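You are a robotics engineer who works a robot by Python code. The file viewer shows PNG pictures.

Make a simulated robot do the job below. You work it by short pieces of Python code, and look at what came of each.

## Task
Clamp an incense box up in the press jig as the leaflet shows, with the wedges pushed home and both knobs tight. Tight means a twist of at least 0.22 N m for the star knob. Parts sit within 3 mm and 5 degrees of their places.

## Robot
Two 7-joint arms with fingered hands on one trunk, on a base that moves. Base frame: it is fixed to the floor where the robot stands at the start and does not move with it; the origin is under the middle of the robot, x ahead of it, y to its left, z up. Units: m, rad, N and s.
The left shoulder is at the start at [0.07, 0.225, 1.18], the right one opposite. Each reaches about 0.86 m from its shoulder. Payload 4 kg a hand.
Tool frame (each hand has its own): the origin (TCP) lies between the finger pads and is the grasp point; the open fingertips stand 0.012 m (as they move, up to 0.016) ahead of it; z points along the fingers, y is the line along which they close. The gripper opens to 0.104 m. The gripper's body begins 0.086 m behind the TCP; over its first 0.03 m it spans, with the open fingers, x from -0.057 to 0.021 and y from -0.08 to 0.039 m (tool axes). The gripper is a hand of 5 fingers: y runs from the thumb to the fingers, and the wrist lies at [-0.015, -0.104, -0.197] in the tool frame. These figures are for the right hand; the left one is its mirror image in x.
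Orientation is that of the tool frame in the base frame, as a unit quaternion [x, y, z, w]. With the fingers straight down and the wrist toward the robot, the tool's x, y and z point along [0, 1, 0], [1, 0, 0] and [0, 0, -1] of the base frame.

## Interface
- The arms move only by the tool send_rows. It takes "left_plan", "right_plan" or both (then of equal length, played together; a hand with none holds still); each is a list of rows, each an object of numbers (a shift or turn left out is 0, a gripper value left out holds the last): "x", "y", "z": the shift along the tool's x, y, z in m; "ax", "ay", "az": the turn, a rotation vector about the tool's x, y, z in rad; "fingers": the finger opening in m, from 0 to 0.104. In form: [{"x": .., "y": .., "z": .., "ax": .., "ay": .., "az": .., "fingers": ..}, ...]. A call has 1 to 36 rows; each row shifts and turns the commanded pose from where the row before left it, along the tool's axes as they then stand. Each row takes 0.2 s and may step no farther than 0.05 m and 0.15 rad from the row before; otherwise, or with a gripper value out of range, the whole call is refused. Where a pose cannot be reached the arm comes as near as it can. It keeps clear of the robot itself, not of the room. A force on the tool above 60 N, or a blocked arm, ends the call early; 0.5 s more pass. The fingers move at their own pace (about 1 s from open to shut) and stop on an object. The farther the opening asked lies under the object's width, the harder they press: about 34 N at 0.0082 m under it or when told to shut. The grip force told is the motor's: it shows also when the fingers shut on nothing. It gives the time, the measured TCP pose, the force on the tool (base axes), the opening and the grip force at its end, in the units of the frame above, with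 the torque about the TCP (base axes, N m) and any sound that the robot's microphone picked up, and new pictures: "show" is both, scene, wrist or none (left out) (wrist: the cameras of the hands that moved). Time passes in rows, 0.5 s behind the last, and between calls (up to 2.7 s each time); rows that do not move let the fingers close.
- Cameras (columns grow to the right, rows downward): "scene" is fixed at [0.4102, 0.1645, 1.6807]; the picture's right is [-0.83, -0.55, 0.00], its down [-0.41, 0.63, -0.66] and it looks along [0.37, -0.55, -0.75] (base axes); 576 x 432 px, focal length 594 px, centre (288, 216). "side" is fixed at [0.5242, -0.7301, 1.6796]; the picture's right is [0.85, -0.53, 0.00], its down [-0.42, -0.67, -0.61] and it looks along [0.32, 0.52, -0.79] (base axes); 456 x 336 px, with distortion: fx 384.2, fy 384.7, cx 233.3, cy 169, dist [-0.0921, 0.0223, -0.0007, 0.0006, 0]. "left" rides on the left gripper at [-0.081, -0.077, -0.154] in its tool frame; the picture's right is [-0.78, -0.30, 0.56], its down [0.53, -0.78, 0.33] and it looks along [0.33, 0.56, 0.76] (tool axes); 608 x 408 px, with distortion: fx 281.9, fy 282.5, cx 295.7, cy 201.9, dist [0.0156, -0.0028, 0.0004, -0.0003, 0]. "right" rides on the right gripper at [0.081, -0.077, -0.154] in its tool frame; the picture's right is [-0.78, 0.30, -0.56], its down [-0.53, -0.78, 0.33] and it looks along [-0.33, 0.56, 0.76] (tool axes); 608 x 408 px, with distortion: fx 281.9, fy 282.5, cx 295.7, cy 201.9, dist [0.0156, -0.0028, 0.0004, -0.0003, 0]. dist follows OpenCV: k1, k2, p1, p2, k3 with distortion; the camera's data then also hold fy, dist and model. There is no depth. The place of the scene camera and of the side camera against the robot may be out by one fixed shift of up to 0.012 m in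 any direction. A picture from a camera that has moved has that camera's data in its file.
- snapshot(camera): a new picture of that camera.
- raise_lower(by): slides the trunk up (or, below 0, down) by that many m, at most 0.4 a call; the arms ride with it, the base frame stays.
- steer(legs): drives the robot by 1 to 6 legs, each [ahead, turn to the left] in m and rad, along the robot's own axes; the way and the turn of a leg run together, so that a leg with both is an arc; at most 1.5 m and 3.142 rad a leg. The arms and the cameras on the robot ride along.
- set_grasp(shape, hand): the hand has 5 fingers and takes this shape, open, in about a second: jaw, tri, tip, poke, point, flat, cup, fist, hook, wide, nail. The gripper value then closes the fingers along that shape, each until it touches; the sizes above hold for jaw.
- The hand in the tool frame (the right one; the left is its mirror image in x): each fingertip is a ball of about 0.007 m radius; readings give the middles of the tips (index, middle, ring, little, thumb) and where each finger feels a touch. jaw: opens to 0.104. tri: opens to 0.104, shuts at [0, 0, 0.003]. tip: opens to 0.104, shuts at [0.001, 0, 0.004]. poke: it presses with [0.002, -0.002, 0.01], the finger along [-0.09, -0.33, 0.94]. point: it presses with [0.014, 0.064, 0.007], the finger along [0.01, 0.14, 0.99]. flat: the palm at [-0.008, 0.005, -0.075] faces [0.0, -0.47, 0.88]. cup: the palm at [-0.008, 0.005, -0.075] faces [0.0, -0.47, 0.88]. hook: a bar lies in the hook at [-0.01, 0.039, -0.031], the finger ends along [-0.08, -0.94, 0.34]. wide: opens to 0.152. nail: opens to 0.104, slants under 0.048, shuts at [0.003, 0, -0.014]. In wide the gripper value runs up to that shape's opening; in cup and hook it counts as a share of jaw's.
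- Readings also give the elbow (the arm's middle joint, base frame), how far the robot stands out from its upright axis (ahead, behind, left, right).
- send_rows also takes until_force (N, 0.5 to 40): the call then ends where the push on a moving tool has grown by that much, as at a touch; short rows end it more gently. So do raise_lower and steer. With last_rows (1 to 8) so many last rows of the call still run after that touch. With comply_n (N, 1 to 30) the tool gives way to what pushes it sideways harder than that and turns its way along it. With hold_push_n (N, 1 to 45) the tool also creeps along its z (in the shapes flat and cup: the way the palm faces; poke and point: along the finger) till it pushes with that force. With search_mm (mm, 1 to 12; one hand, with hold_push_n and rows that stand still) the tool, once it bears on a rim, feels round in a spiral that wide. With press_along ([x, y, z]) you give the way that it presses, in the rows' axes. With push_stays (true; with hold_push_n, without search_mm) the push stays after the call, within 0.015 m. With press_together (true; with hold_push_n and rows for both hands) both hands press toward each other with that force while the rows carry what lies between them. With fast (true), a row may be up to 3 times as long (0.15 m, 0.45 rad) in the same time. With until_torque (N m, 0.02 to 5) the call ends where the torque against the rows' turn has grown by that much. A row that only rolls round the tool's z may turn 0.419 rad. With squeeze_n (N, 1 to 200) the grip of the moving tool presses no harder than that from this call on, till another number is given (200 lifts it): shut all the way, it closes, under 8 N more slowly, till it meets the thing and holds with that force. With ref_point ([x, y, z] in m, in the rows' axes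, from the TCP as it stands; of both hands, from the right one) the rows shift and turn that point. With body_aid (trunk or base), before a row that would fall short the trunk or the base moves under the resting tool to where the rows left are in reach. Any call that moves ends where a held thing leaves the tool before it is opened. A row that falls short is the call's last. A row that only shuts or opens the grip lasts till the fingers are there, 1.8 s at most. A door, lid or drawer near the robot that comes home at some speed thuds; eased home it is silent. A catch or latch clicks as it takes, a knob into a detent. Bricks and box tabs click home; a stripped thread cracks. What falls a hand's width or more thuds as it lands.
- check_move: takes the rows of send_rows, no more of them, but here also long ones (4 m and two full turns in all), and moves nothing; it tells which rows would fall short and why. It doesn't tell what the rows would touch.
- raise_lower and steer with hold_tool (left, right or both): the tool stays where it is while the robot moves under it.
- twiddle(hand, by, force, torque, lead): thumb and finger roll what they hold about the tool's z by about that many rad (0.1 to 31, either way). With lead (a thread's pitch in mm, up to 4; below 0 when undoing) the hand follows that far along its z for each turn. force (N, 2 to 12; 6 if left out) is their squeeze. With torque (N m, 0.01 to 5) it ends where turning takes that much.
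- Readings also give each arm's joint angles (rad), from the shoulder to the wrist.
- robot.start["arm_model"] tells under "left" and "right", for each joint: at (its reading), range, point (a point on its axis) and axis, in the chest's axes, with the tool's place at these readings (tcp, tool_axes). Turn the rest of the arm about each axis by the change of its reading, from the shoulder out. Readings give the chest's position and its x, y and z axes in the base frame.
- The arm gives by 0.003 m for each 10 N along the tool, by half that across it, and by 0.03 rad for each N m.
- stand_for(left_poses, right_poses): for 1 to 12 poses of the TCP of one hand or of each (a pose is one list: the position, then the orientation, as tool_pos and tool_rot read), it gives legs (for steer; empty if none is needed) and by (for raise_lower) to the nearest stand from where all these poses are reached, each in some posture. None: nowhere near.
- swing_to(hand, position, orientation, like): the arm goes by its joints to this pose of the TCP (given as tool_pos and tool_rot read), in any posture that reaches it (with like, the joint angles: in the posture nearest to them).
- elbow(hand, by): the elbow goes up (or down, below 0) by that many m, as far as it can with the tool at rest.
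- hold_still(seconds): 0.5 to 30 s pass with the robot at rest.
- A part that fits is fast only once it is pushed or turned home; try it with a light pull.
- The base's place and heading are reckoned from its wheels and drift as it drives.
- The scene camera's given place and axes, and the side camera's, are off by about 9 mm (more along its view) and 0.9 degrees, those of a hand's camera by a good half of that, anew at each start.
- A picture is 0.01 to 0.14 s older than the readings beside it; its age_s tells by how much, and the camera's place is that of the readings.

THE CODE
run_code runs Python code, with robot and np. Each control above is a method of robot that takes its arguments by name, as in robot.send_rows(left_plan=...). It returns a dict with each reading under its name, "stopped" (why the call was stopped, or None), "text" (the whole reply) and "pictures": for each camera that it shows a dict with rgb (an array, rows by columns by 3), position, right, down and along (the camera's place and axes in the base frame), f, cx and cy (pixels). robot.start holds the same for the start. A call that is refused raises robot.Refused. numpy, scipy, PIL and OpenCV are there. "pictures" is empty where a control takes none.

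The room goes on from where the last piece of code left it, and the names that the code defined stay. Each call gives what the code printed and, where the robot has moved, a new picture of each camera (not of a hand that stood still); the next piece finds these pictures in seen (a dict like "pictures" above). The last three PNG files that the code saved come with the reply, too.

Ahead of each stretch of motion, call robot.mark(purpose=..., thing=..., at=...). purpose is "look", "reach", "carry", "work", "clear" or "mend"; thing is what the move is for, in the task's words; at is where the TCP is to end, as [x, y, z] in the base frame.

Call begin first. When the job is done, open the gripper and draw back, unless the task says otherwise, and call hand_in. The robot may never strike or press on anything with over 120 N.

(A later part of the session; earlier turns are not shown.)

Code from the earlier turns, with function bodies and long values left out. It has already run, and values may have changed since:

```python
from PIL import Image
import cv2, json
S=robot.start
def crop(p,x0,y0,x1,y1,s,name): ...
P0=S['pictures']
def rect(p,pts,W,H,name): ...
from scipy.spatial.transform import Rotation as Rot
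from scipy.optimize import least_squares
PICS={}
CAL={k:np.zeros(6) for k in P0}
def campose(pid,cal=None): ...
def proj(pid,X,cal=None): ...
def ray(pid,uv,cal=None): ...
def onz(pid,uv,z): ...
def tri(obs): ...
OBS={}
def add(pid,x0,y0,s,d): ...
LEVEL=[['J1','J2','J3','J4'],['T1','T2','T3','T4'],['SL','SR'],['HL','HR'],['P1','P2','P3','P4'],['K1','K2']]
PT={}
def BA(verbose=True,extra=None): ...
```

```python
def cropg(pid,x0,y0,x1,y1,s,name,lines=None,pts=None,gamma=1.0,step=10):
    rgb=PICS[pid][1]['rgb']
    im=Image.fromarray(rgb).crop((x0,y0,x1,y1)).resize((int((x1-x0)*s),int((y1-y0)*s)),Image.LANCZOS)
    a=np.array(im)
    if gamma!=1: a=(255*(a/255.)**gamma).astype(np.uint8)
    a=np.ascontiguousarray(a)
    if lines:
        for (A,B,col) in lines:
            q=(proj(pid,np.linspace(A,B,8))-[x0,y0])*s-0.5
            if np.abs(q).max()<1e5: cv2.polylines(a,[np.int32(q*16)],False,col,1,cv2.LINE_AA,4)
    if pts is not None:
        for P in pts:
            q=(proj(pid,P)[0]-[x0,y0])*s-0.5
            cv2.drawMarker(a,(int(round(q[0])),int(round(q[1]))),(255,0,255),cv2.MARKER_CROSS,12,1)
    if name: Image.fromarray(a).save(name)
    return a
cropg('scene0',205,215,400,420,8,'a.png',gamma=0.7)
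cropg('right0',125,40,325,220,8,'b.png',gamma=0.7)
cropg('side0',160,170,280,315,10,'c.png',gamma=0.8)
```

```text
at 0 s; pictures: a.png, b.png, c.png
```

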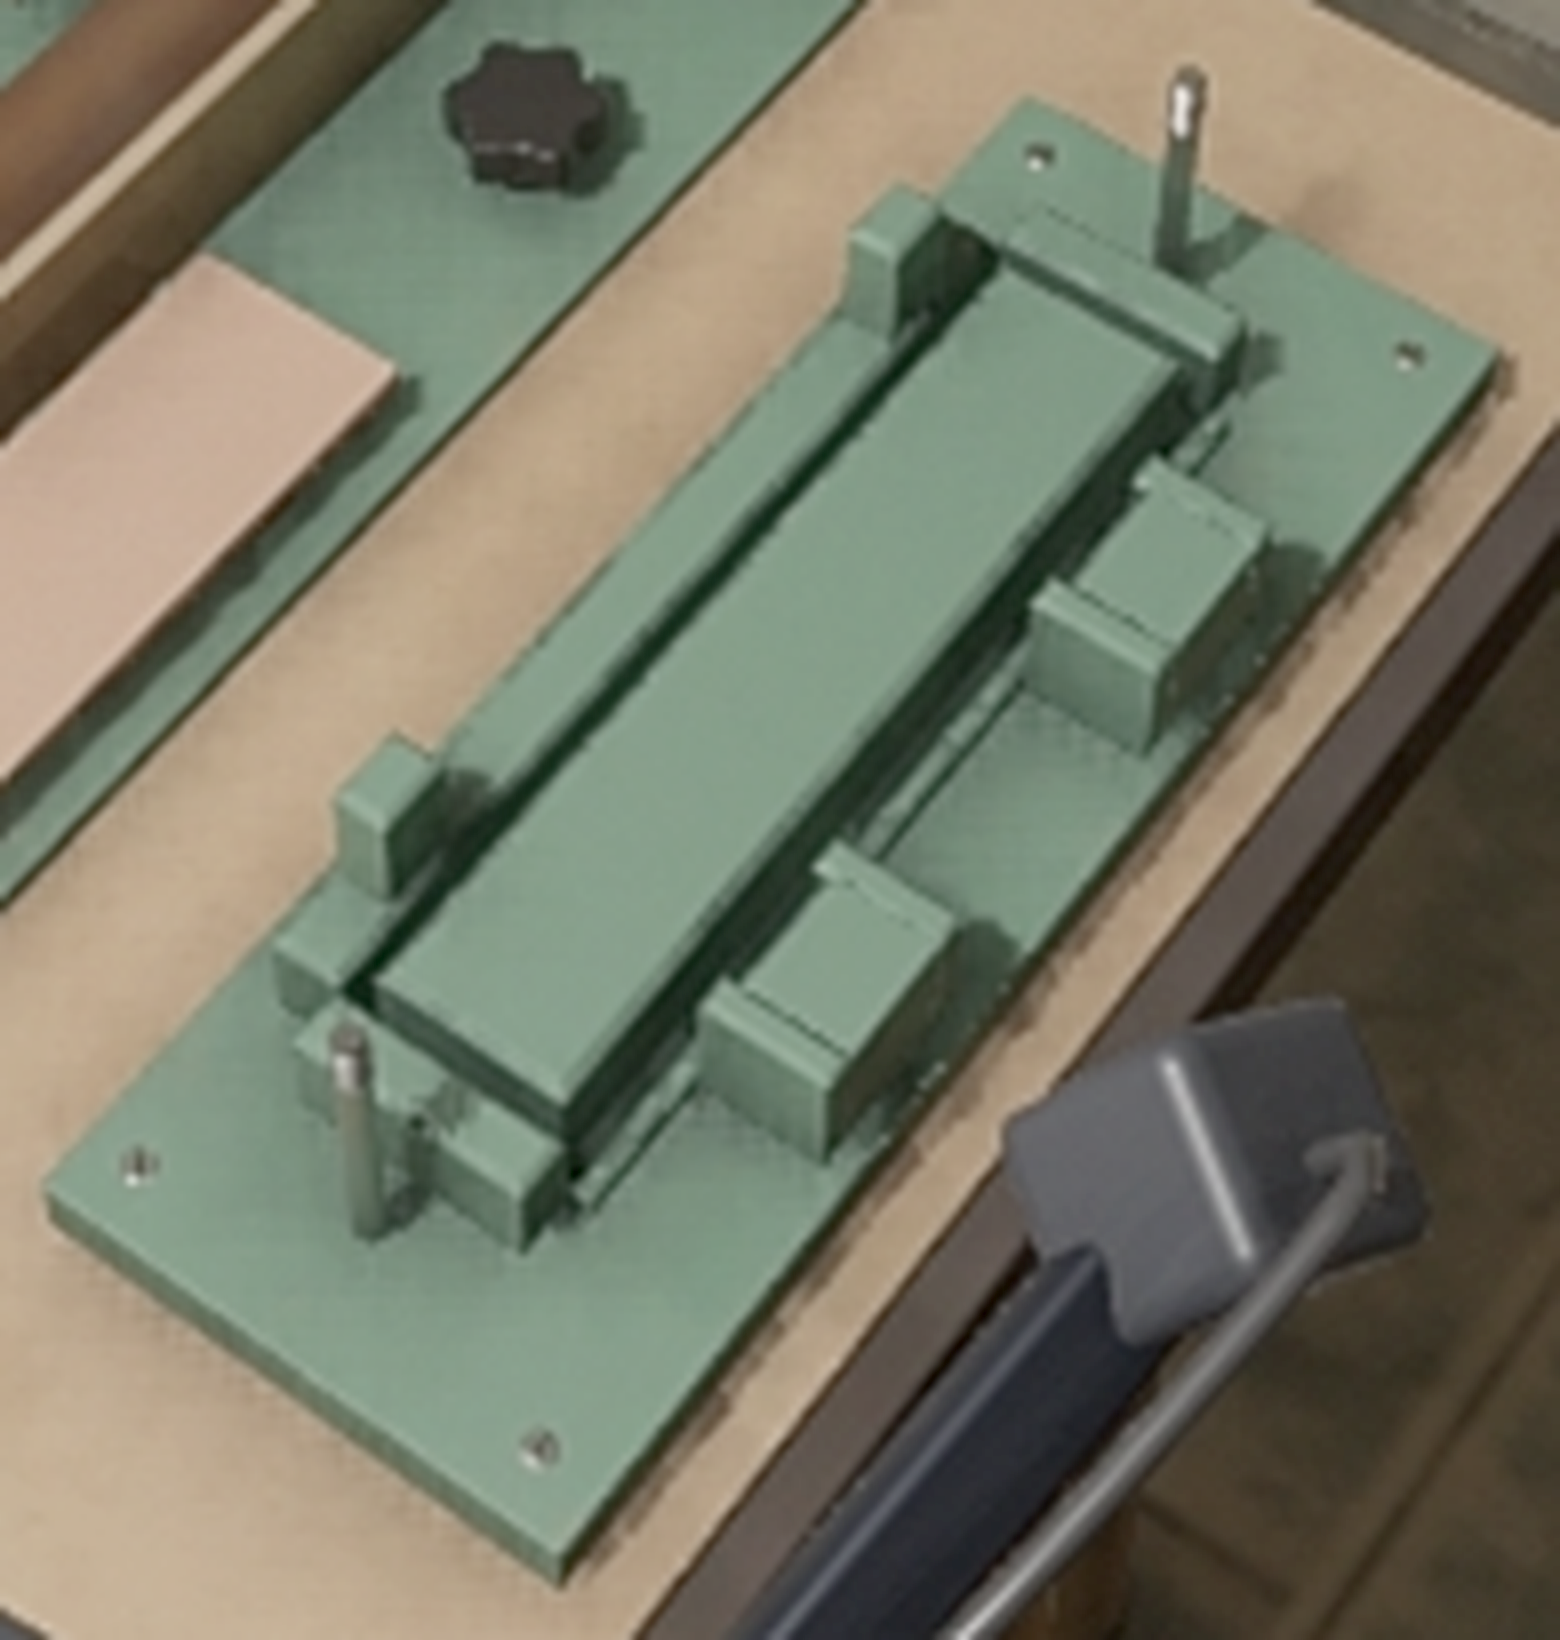

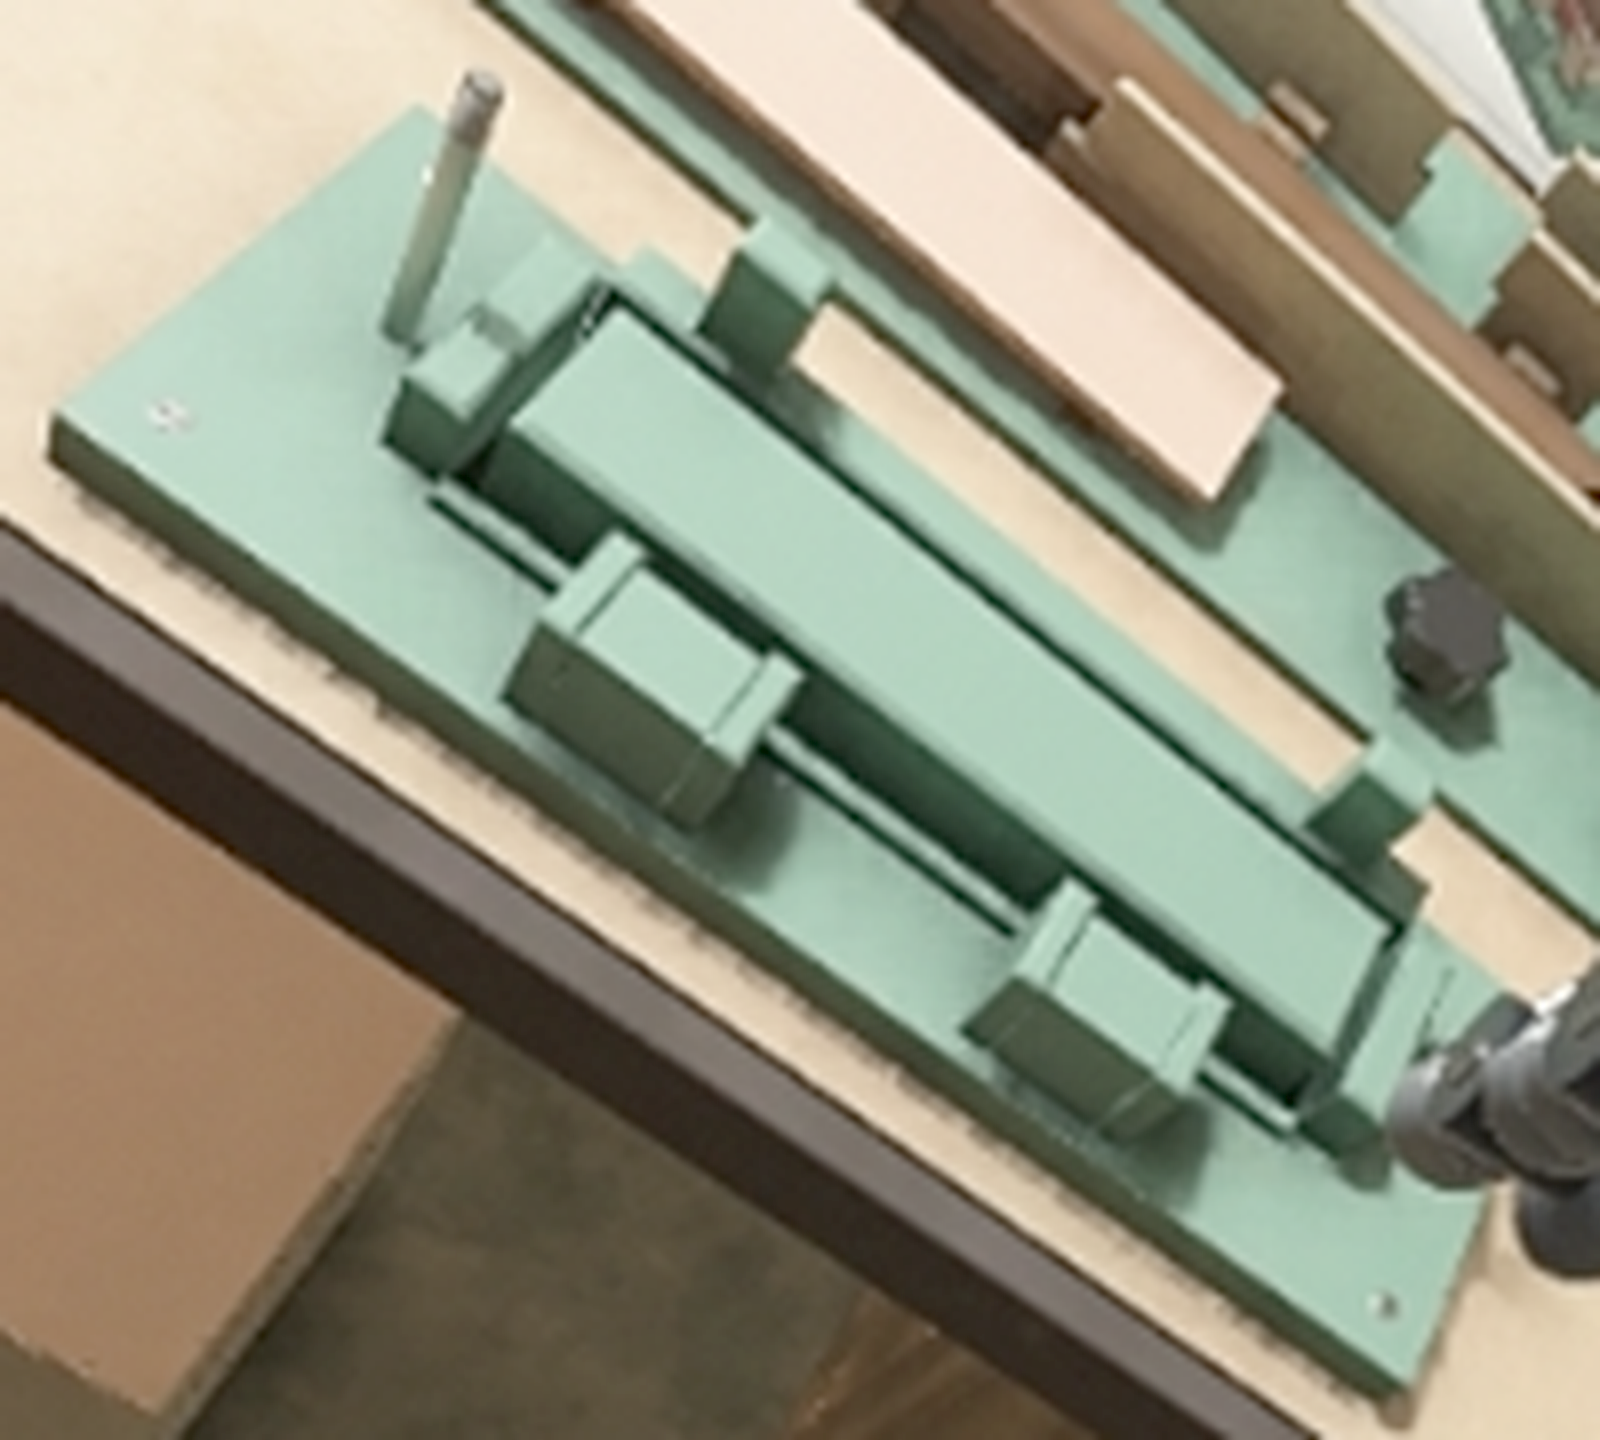

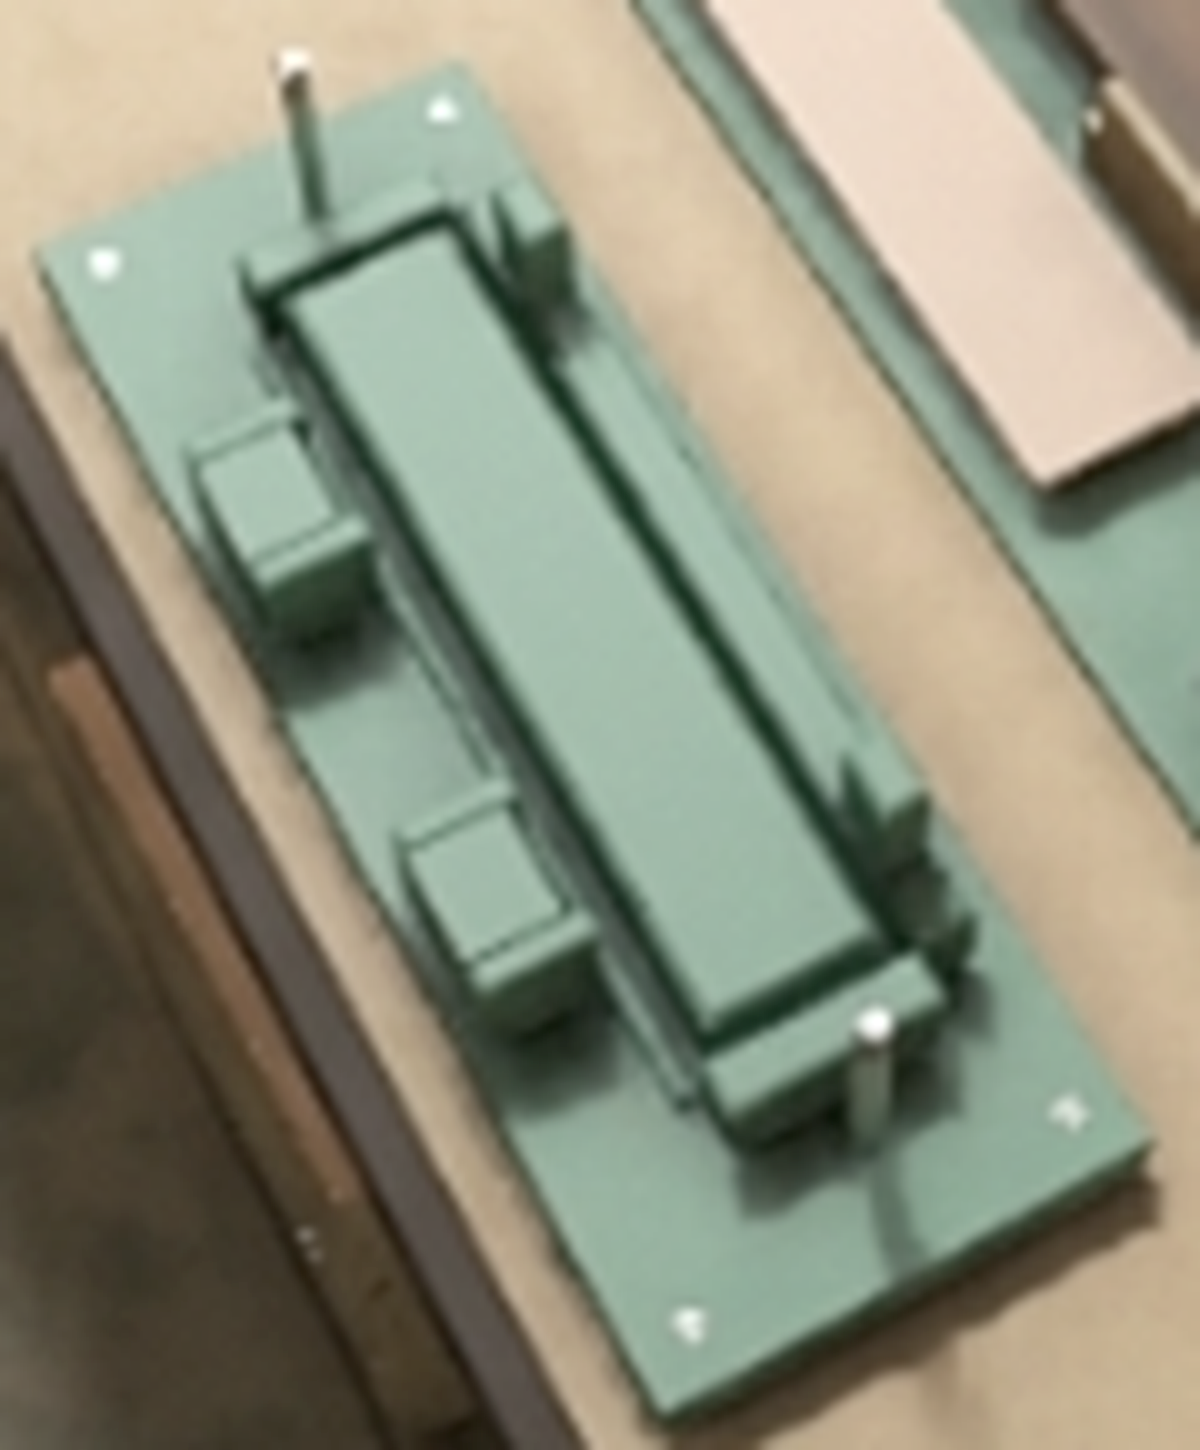

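```python
def jigframe():
    global JO,JR,JA
    d=(PT['J1']+PT['J2']+PT['SL'])-(PT['J3']+PT['J4']+PT['SR']); JA=np.arctan2(-d[0],d[1])
    JR=Rot.from_rotvec([0,0,JA]).as_matrix()
    JO=(PT['SL']+PT['SR'])/2; JO[2]=np.mean([PT[k][2] for k in('J1','J2','J3','J4')])
jigframe(); print(JO,np.degrees(JA))
toJ=lambda X:(np.array(X)-JO)@JR
frJ=lambda *a:JO+JR@np.array(a if len(a)==3 else a[0],float)
CR={'s':('scene0',205,215,8),'r':('right0',125,40,8),'d':('side0',160,170,10),'l':('left0',340,0,5)}
def T(name,**kw):
    o=[(CR[k][0],np.array([CR[k][1]+v[0]/CR[k][3],CR[k][2]+v[1]/CR[k][3]])) for k,v in kw.items()]
    X=tri(o); print(name,np.round(toJ(X)*1000,1),X,[round(float(np.linalg.norm(proj(p,X)[0]-uv)),1) for p,uv in o]); return X
for k in PT: print(k,np.round(toJ(PT[k])*1000,1))
T('core FL',s=(378,978),r=(622,312),d=(445,228),l=(928,541))
T('core NL',s=(562,1093),r=(513,422),d=(288,297),l=(1047,632))
T('core NR',s=(1175,358),r=(1335,1058),d=(710,1015))
T('core FR',s=(1010,268),r=(1385,935),d=(868,930))
T('plate FL',s=(45,1190),r=(415,103),d=(457,60),l=(642,640))
T('plate NL',s=(560,1555),r=(55,415),d=(38,250),l=(908,930))
T('plate NR',s=(1497,350),r=(1410,1378),d=(665,1408))
T('postL top FL',s=(335,797),r=(765,218),l=(936,396))
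T('postL top FR',s=(393,733),r=(835,272),l=(1015,350))
T('postL top NL',s=(382,825),r=(743,255),l=(968,420))
T('postR top FL',s=(850,235),r=(1385,735))
T('postR top NL',s=(895,262),r=(1365,770))
T('blockL top NL',s=(832,1070),r=(543,615),d=(188,445))
T('blockL top NR',s=(955,918),r=(738,762),d=(268,590))
T('blockL cheek FL',s=(718,982),r=(615,533),l=(1255,567))
T('blockL cheek FR',s=(838,843),r=(803,675),d=(358,515))
T('blockR top NL',s=(1160,670),r=(1015,972),d=(395,828))
T('blockR top NR',s=(1268,527),r=(1180,1100),d=(485,992))
T('blockR cheek FL',s=(1055,580),r=(1068,878),d=(505,780))
T('blockR cheek FR',s=(1157,457),r=(1232,1000),d=(585,912))
T('blockL inner L',s=(742,985),r=(640,568),d=(290,425))
T('blockL inner R',s=(835,880),r=(762,660),d=(333,515))
T('endL top NL',s=(520,1190),r=(403,377),l=(975,692))
T('endL top NR',s=(565,1145),r=(465,418),l=(1035,665))
T('endR top NR',s=(1248,325),d=(735,1112))
T('endR top NL',s=(1218,362),d=(703,1070),r=(1340,1090))
T('fence FL',s=(275,940),r=(650,247),l=(858,503))
T('rail L',s=(590,1205),r=(440,485),l=(1040,708))
cropg('scene0',160,140,330,280,9,'a.png',gamma=0.7)
cropg('scene0',70,190,230,340,9,'b.png',gamma=0.7)
cropg('side0',255,165,400,300,11,'c.png',gamma=0.8)
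```

```text
[ 0.7202 -0.3262  0.7963] -2.133947321215697
J1 [ 47.  165.7   0. ]
J2 [-55.9 165.5  -0. ]
J3 [  46.8 -164.7    0. ]
J4 [ -55.8 -165.3    0. ]
T1 [357.4 229.2 -10.4]
T2 [128.6 229.1 -10.4]
T3 [ 355.  -227.7  -10.4]
T4 [ 128.  -227.8  -10.4]
SL [ -0.1 148.4  75.3]
SR [   0.1 -148.4   75.3]
HL [229.7 179.2  20.8]
HR [ 229.1 -117.6   20.7]
P1 [185.5 220.4   6.9]
P2 [126.9 220.1   6.9]
P4 [128.  -19.8   6.9]
P3 [184.4 -20.2   7. ]
K1 [149.8 -97.   11.2]
K2 [ 159.  -191.3   11.2]
core FL [ 23.6 114.3  24.9] [ 0.7481 -0.2129  0.8212] [0.4, 0.6, 0.2, 1.2]
core NL [-22.7 113.7  27.2] [ 0.7017 -0.2118  0.8235] [0.3, 0.3, 0.2, 0.3]
core NR [ -22.6 -113.8   28.2] [ 0.6934 -0.4391  0.8245] [0.4, 1.1, 0.8]
core FR [  21.  -112.9   27.9] [ 0.7369 -0.4398  0.8242] [0.3, 0.7, 0.4]
plate FL [ 59.  180.6  -1.4] [ 0.7859 -0.1479  0.7949] [0.1, 0.6, 0.1, 0.4]
plate NL [-71.1 179.8  -2.7] [ 0.6558 -0.1439  0.7936] [0.4, 0.1, 0.3, 0.5]
plate NR [ -70.6 -179.3    0.1] [ 0.643  -0.5027  0.7964] [0.7, 0.6, 0.1]
postL top FL [44.9 99.7 55.6] [ 0.7687 -0.2283  0.8519] [0.2, 0.0, 0.3]
postL top FR [43.4 81.4 57.8] [ 0.7666 -0.2464  0.8541] [0.3, 0.1, 0.5]
postL top NL [34.  98.2 53.1] [ 0.7578 -0.2293  0.8494] [0.3, 0.0, 0.4]
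postR top FL [ 44.2 -80.7  57.1] [ 0.7613 -0.4085  0.8534] [0.5, 0.4]
postR top NL [ 32.3 -81.1  55.3] [ 0.7494 -0.4084  0.8516] [0.2, 0.2]
blockL top NL [-65.5  81.9  35.2] [ 0.6578 -0.2419  0.8314] [0.6, 0.9, 0.3]
blockL top NR [-64.3  36.2  31.8] [ 0.6572 -0.2876  0.8281] [0.2, 0.1, 0.1]
blockL cheek FL [-39.9  81.2  41.1] [ 0.6833 -0.2436  0.8373] [1.4, 1.3, 1.8]
blockL cheek FR [-37.5  38.6  38.2] [ 0.6841 -0.2863  0.8345] [0.4, 1.6, 0.9]
blockR top NL [-66.  -37.1  33.7] [ 0.6529 -0.3608  0.83  ] [0.5, 0.3, 0.3]
blockR top NR [-65.2 -83.9  31.7] [ 0.6519 -0.4076  0.828 ] [0.2, 0.4, 0.3]
blockR cheek FL [-37.5 -38.8  37.4] [ 0.6813 -0.3636  0.8336] [1.4, 1.9, 0.6]
blockR cheek FR [-37.6 -81.2  39. ] [ 0.6796 -0.4059  0.8353] [0.3, 0.9, 0.6]
blockL inner L [-39.4  75.2  33.6] [ 0.6836 -0.2495  0.8299] [0.0, 0.0, 0.0]
blockL inner R [-41.3  45.1  35.9] [ 0.6806 -0.2795  0.8321] [0.2, 0.3, 0.1]
endL top NL [-27.8 134.5  23.7] [ 0.6974 -0.1908  0.8199] [0.6, 0.7, 0.6]
endL top NR [-29.1 120.9  25.2] [ 0.6956 -0.2043  0.8215] [0.1, 0.1, 0.1]
endR top NR [ -28.  -134.2   23.1] [ 0.6872 -0.4592  0.8194] [0.7, 0.5]
endR top NL [ -28.6 -121.5   23.9] [ 0.6871 -0.4465  0.8202] [0.6, 0.1, 0.4]
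fence FL [ 47.1 119.1  23.6] [ 0.7716 -0.209   0.8199] [0.2, 0.2, 0.5]
rail L [-33.4 120.1   5.8] [ 0.6913 -0.2049  0.8021] [0.8, 0.8, 0.4]
at 0 s; pictures: a.png, b.png, c.png
```

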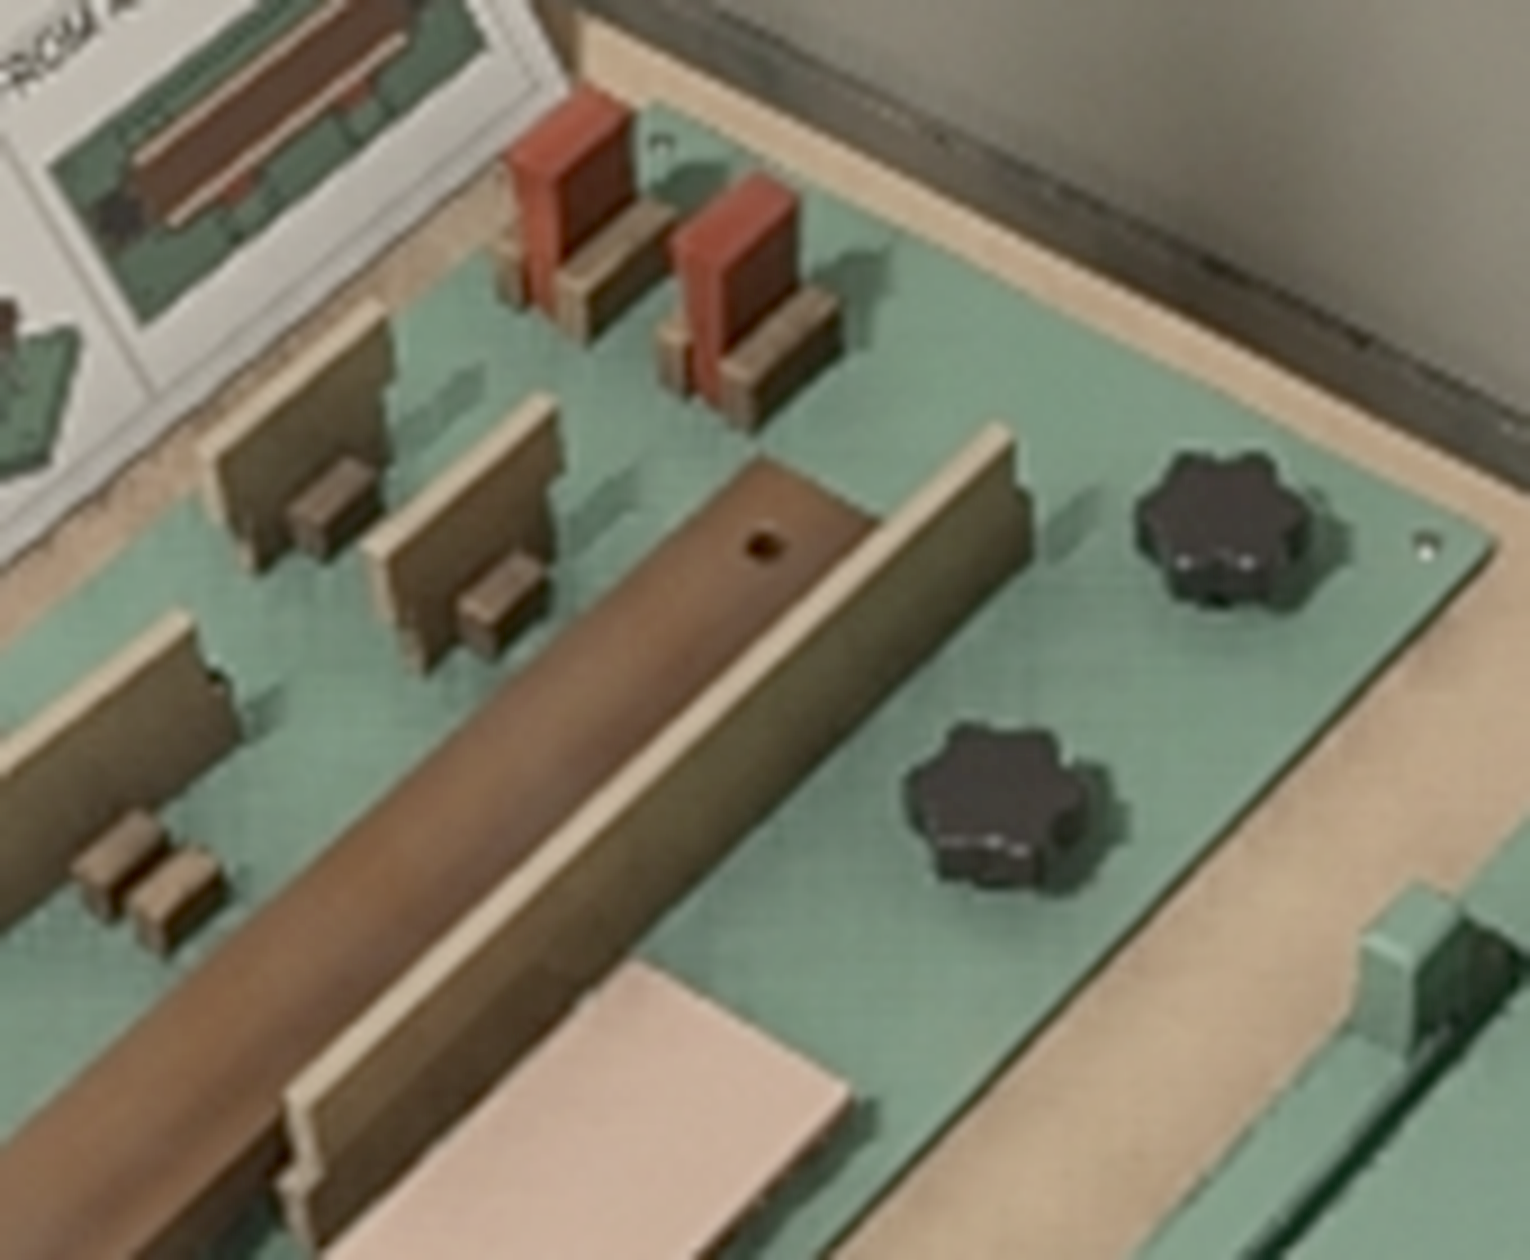

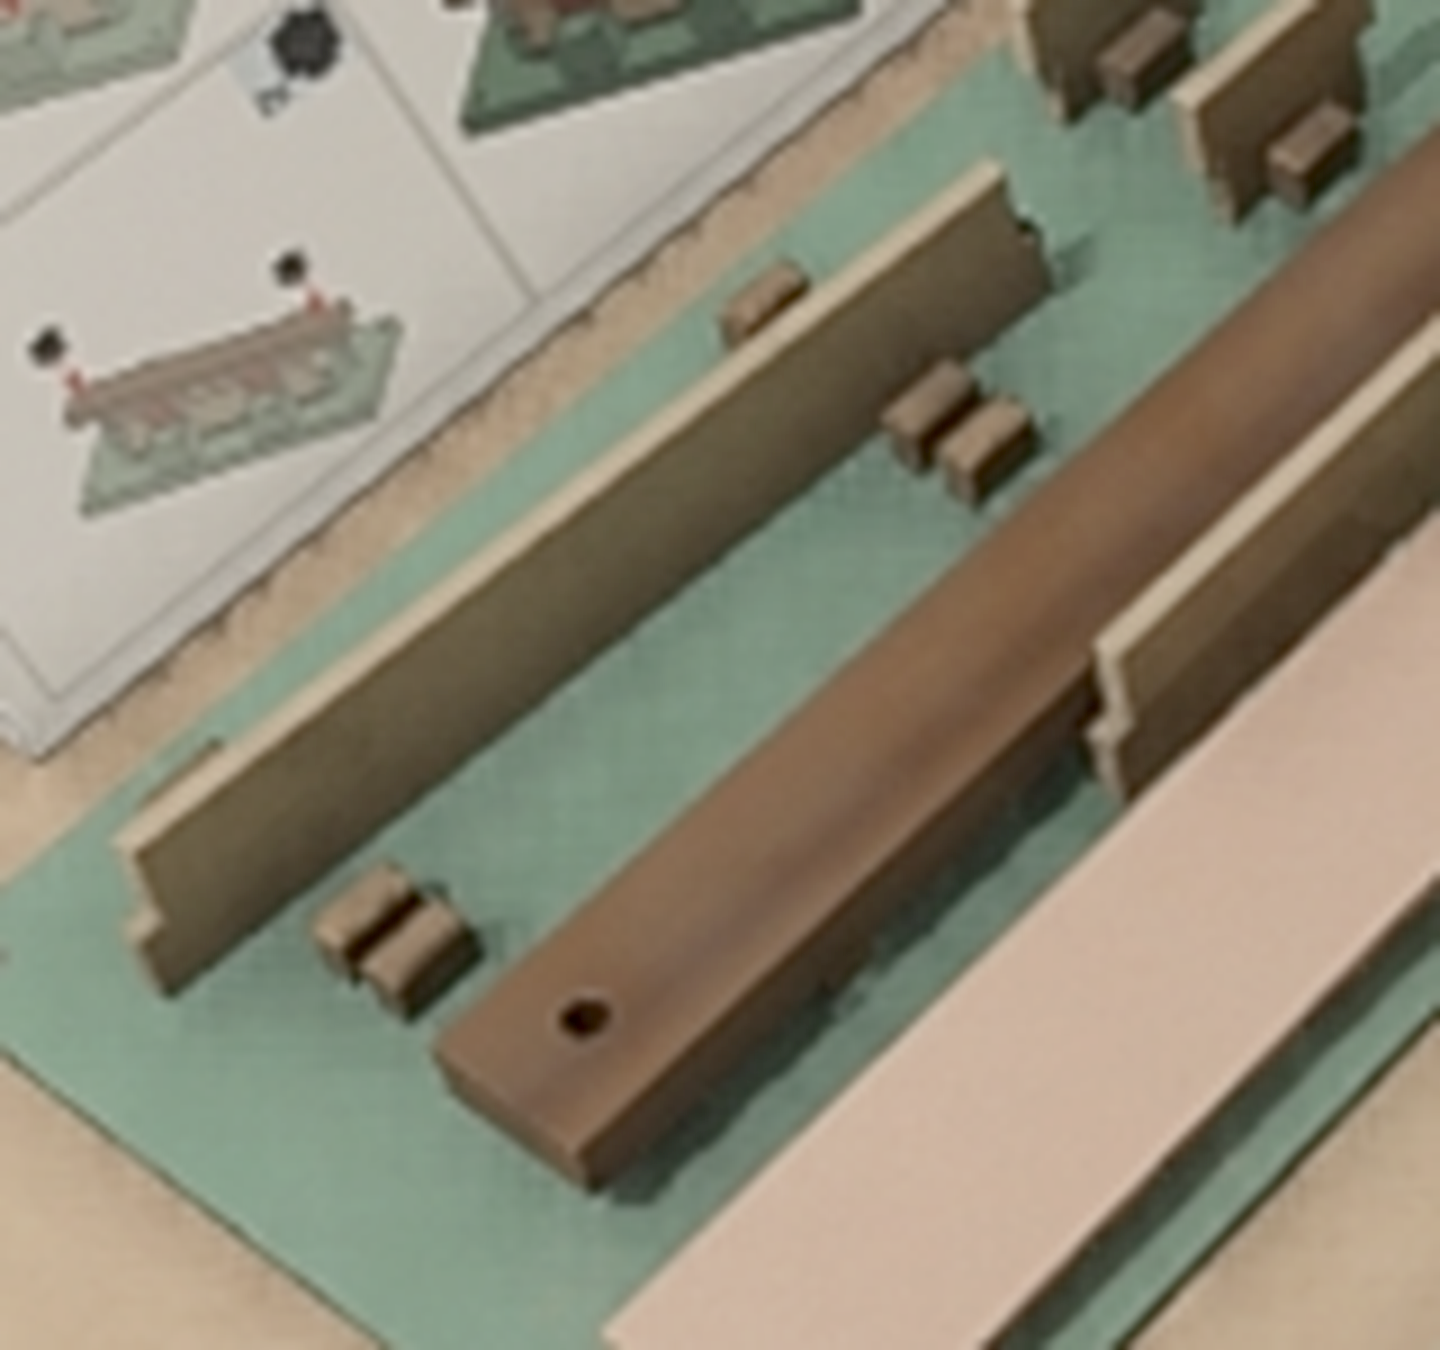

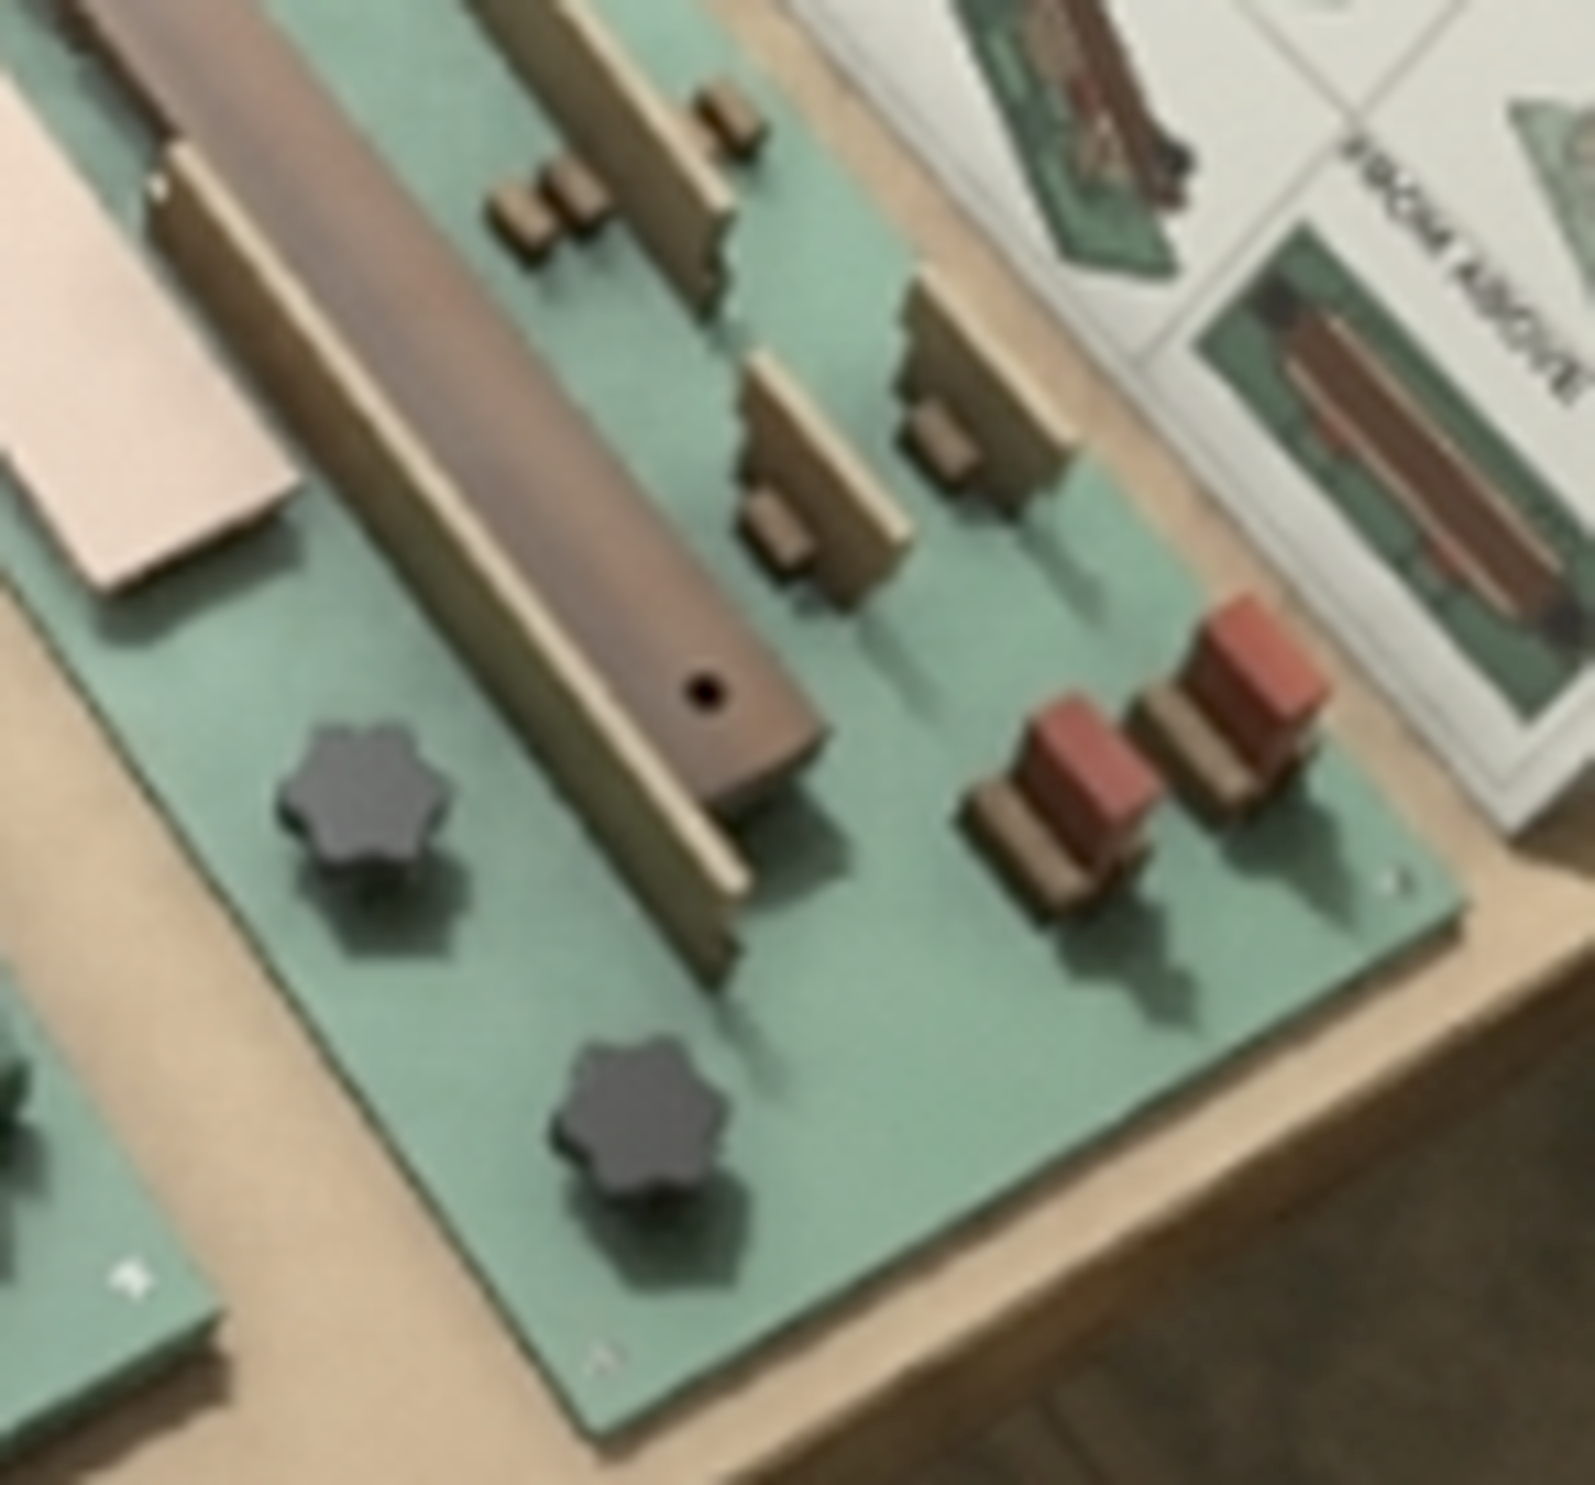

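```python
CR.update({'a':('scene0',160,140,9),'b':('scene0',70,190,9),'c':('side0',255,165,11),'D':('side0',150,40,4),'R':('right0',120,0,5)})
W1L=T('wall1 top L',b=(1103,648),c=(180,150),r=(1122,82),l=(737,103))
W1R=T('wall1 top R',a=(1003,430),c=(740,888),R=(1097,592))
T('wall1 step L',b=(1100,735),c=(155,187),r=(1068,128),l=(724,172))
T('wall1 bot R near',a=(1033,553),c=(712,992),R=(1050,650))
W2L=T('wall2 top L',b=(125,845),l=(214,234),D=(514,354))
W2R=T('wall2 top R',b=(993,168),c=(727,207),R=(935,277))
T('wall2 bot L near',b=(168,997),l=(233,316))
T('wall2 bot R near',b=(1052,275),c=(707,322),R=(897,340))
E1L=T('end1 top L',a=(375,555),c=(757,355),R=(987,343))
E1R=T('end1 top R',a=(548,400),c=(905,535),R=(1062,425))
E2L=T('end2 top L',a=(207,453),c=(922,268),R=(1007,298))
E2R=T('end2 top R',a=(376,303),c=(1072,442),R=(1087,375))
T('wedge1 NL',a=(722,262),c=(1030,715))
T('wedge1 FL',a=(672,235),c=(1075,692))
T('wedge1 NR',a=(802,195),c=(1115,822))
T('wedge1 FR',a=(757,172),c=(1162,792))
T('wedge2 NL',a=(558,177),c=(1198,617))
T('wedge2 FL',a=(508,152),c=(1243,592))
T('wedge2 NR',a=(637,108),c=(1285,718))
T('wedge2 FR',a=(590,85),c=(1333,688))
T('bar FL',b=(432,1048),D=(440,407),l=(317,333),R=(495,-5))
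T('bar NL',b=(580,1152),D=(394,428),l=(362,385),R=(450,25))
T('bar NL bot',b=(597,1192),l=(372,413),R=(442,52))
T('bar FR',a=(762,452),c=(830,728))
cropg('right0',240,20,380,160,11,'a.png',gamma=0.7)
cropg('scene0',215,140,265,195,24,'b.png',gamma=0.7)
cropg('left0',360,0,600,130,6.5,'c.png',gamma=0.7)
```

```text
wall1 top L [200.5  62.1  35.6] [ 0.9229 -0.2716  0.8318] [0.5, 0.5, 0.2, 0.9]
wall1 top R [ 199.9 -165.5   35.7] [ 0.9138 -0.499   0.832 ] [0.3, 0.3, 0.4]
wall1 step L [199.5  68.   12.8] [ 0.922  -0.2657  0.8091] [0.6, 0.6, 0.3, 0.1]
wall1 bot R near [ 197.4 -171.5   -6.7] [ 0.911  -0.505   0.7896] [0.6, 0.2, 0.5]
wall2 top L [320.2 207.8  33.9] [ 1.0479 -0.1304  0.8301] [1.1, 0.5, 0.7]
wall2 top R [307.5 -18.7  33.5] [ 1.0268 -0.3563  0.8297] [0.5, 0.3, 0.6]
wall2 bot L near [320.3 214.1  -9.9] [ 1.0482 -0.1242  0.7864] [0.2, 0.2]
wall2 bot R near [304.6 -25.1  -5.6] [ 1.0236 -0.3626  0.7907] [0.4, 0.0, 0.3]
end1 top L [286.4 -56.6  37. ] [ 1.0043 -0.3934  0.8333] [0.9, 0.3, 0.7]
end1 top R [ 286.9 -113.    35.1] [ 1.0027 -0.4498  0.8314] [0.2, 0.1, 0.2]
end2 top L [336.8 -56.3  35.1] [ 1.0547 -0.395   0.8314] [0.3, 0.1, 0.3]
end2 top R [ 337.3 -113.1   35.7] [ 1.053  -0.4518  0.832 ] [0.3, 0.1, 0.2]
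wedge1 NL [ 279.7 -165.9   40.5] [ 0.9936 -0.5024  0.8368] [0.0, 0.0]
wedge1 FL [ 293.6 -166.1   40.1] [ 1.0074 -0.5031  0.8364] [0.5, 0.4]
wedge1 NR [ 280.7 -195.5   38. ] [ 0.9934 -0.532   0.8343] [0.0, 0.0]
wedge1 FR [ 294.1 -195.2   38.3] [ 1.0068 -0.5322  0.8346] [0.1, 0.1]
wedge2 NL [ 328.8 -165.6   40.3] [ 1.0426 -0.504   0.8366] [0.2, 0.2]
wedge2 FL [ 343.3 -165.5   39.8] [ 1.0571 -0.5043  0.8361] [0.1, 0.1]
wedge2 NR [ 330.  -195.1   39. ] [ 1.0427 -0.5334  0.8353] [0.2, 0.1]
wedge2 FR [ 344.4 -194.8   39. ] [ 1.0571 -0.5337  0.8353] [0.3, 0.2]
bar FL [249.9 199.9  18.1] [ 0.9774 -0.1357  0.8144] [0.3, 0.1, 0.9, 0.6]
bar NL [210.1 199.8  19.1] [ 0.9375 -0.1344  0.8154] [0.2, 0.4, 1.0, 0.7]
bar NL bot [208.8 200.    6.3] [ 0.9363 -0.1341  0.8026] [0.2, 0.2, 0.1]
bar FR [ 248.5 -139.7   20.1] [ 0.9633 -0.475   0.8164] [0.1, 0.1]
at 0 s; pictures: a.png, b.png, c.png
```

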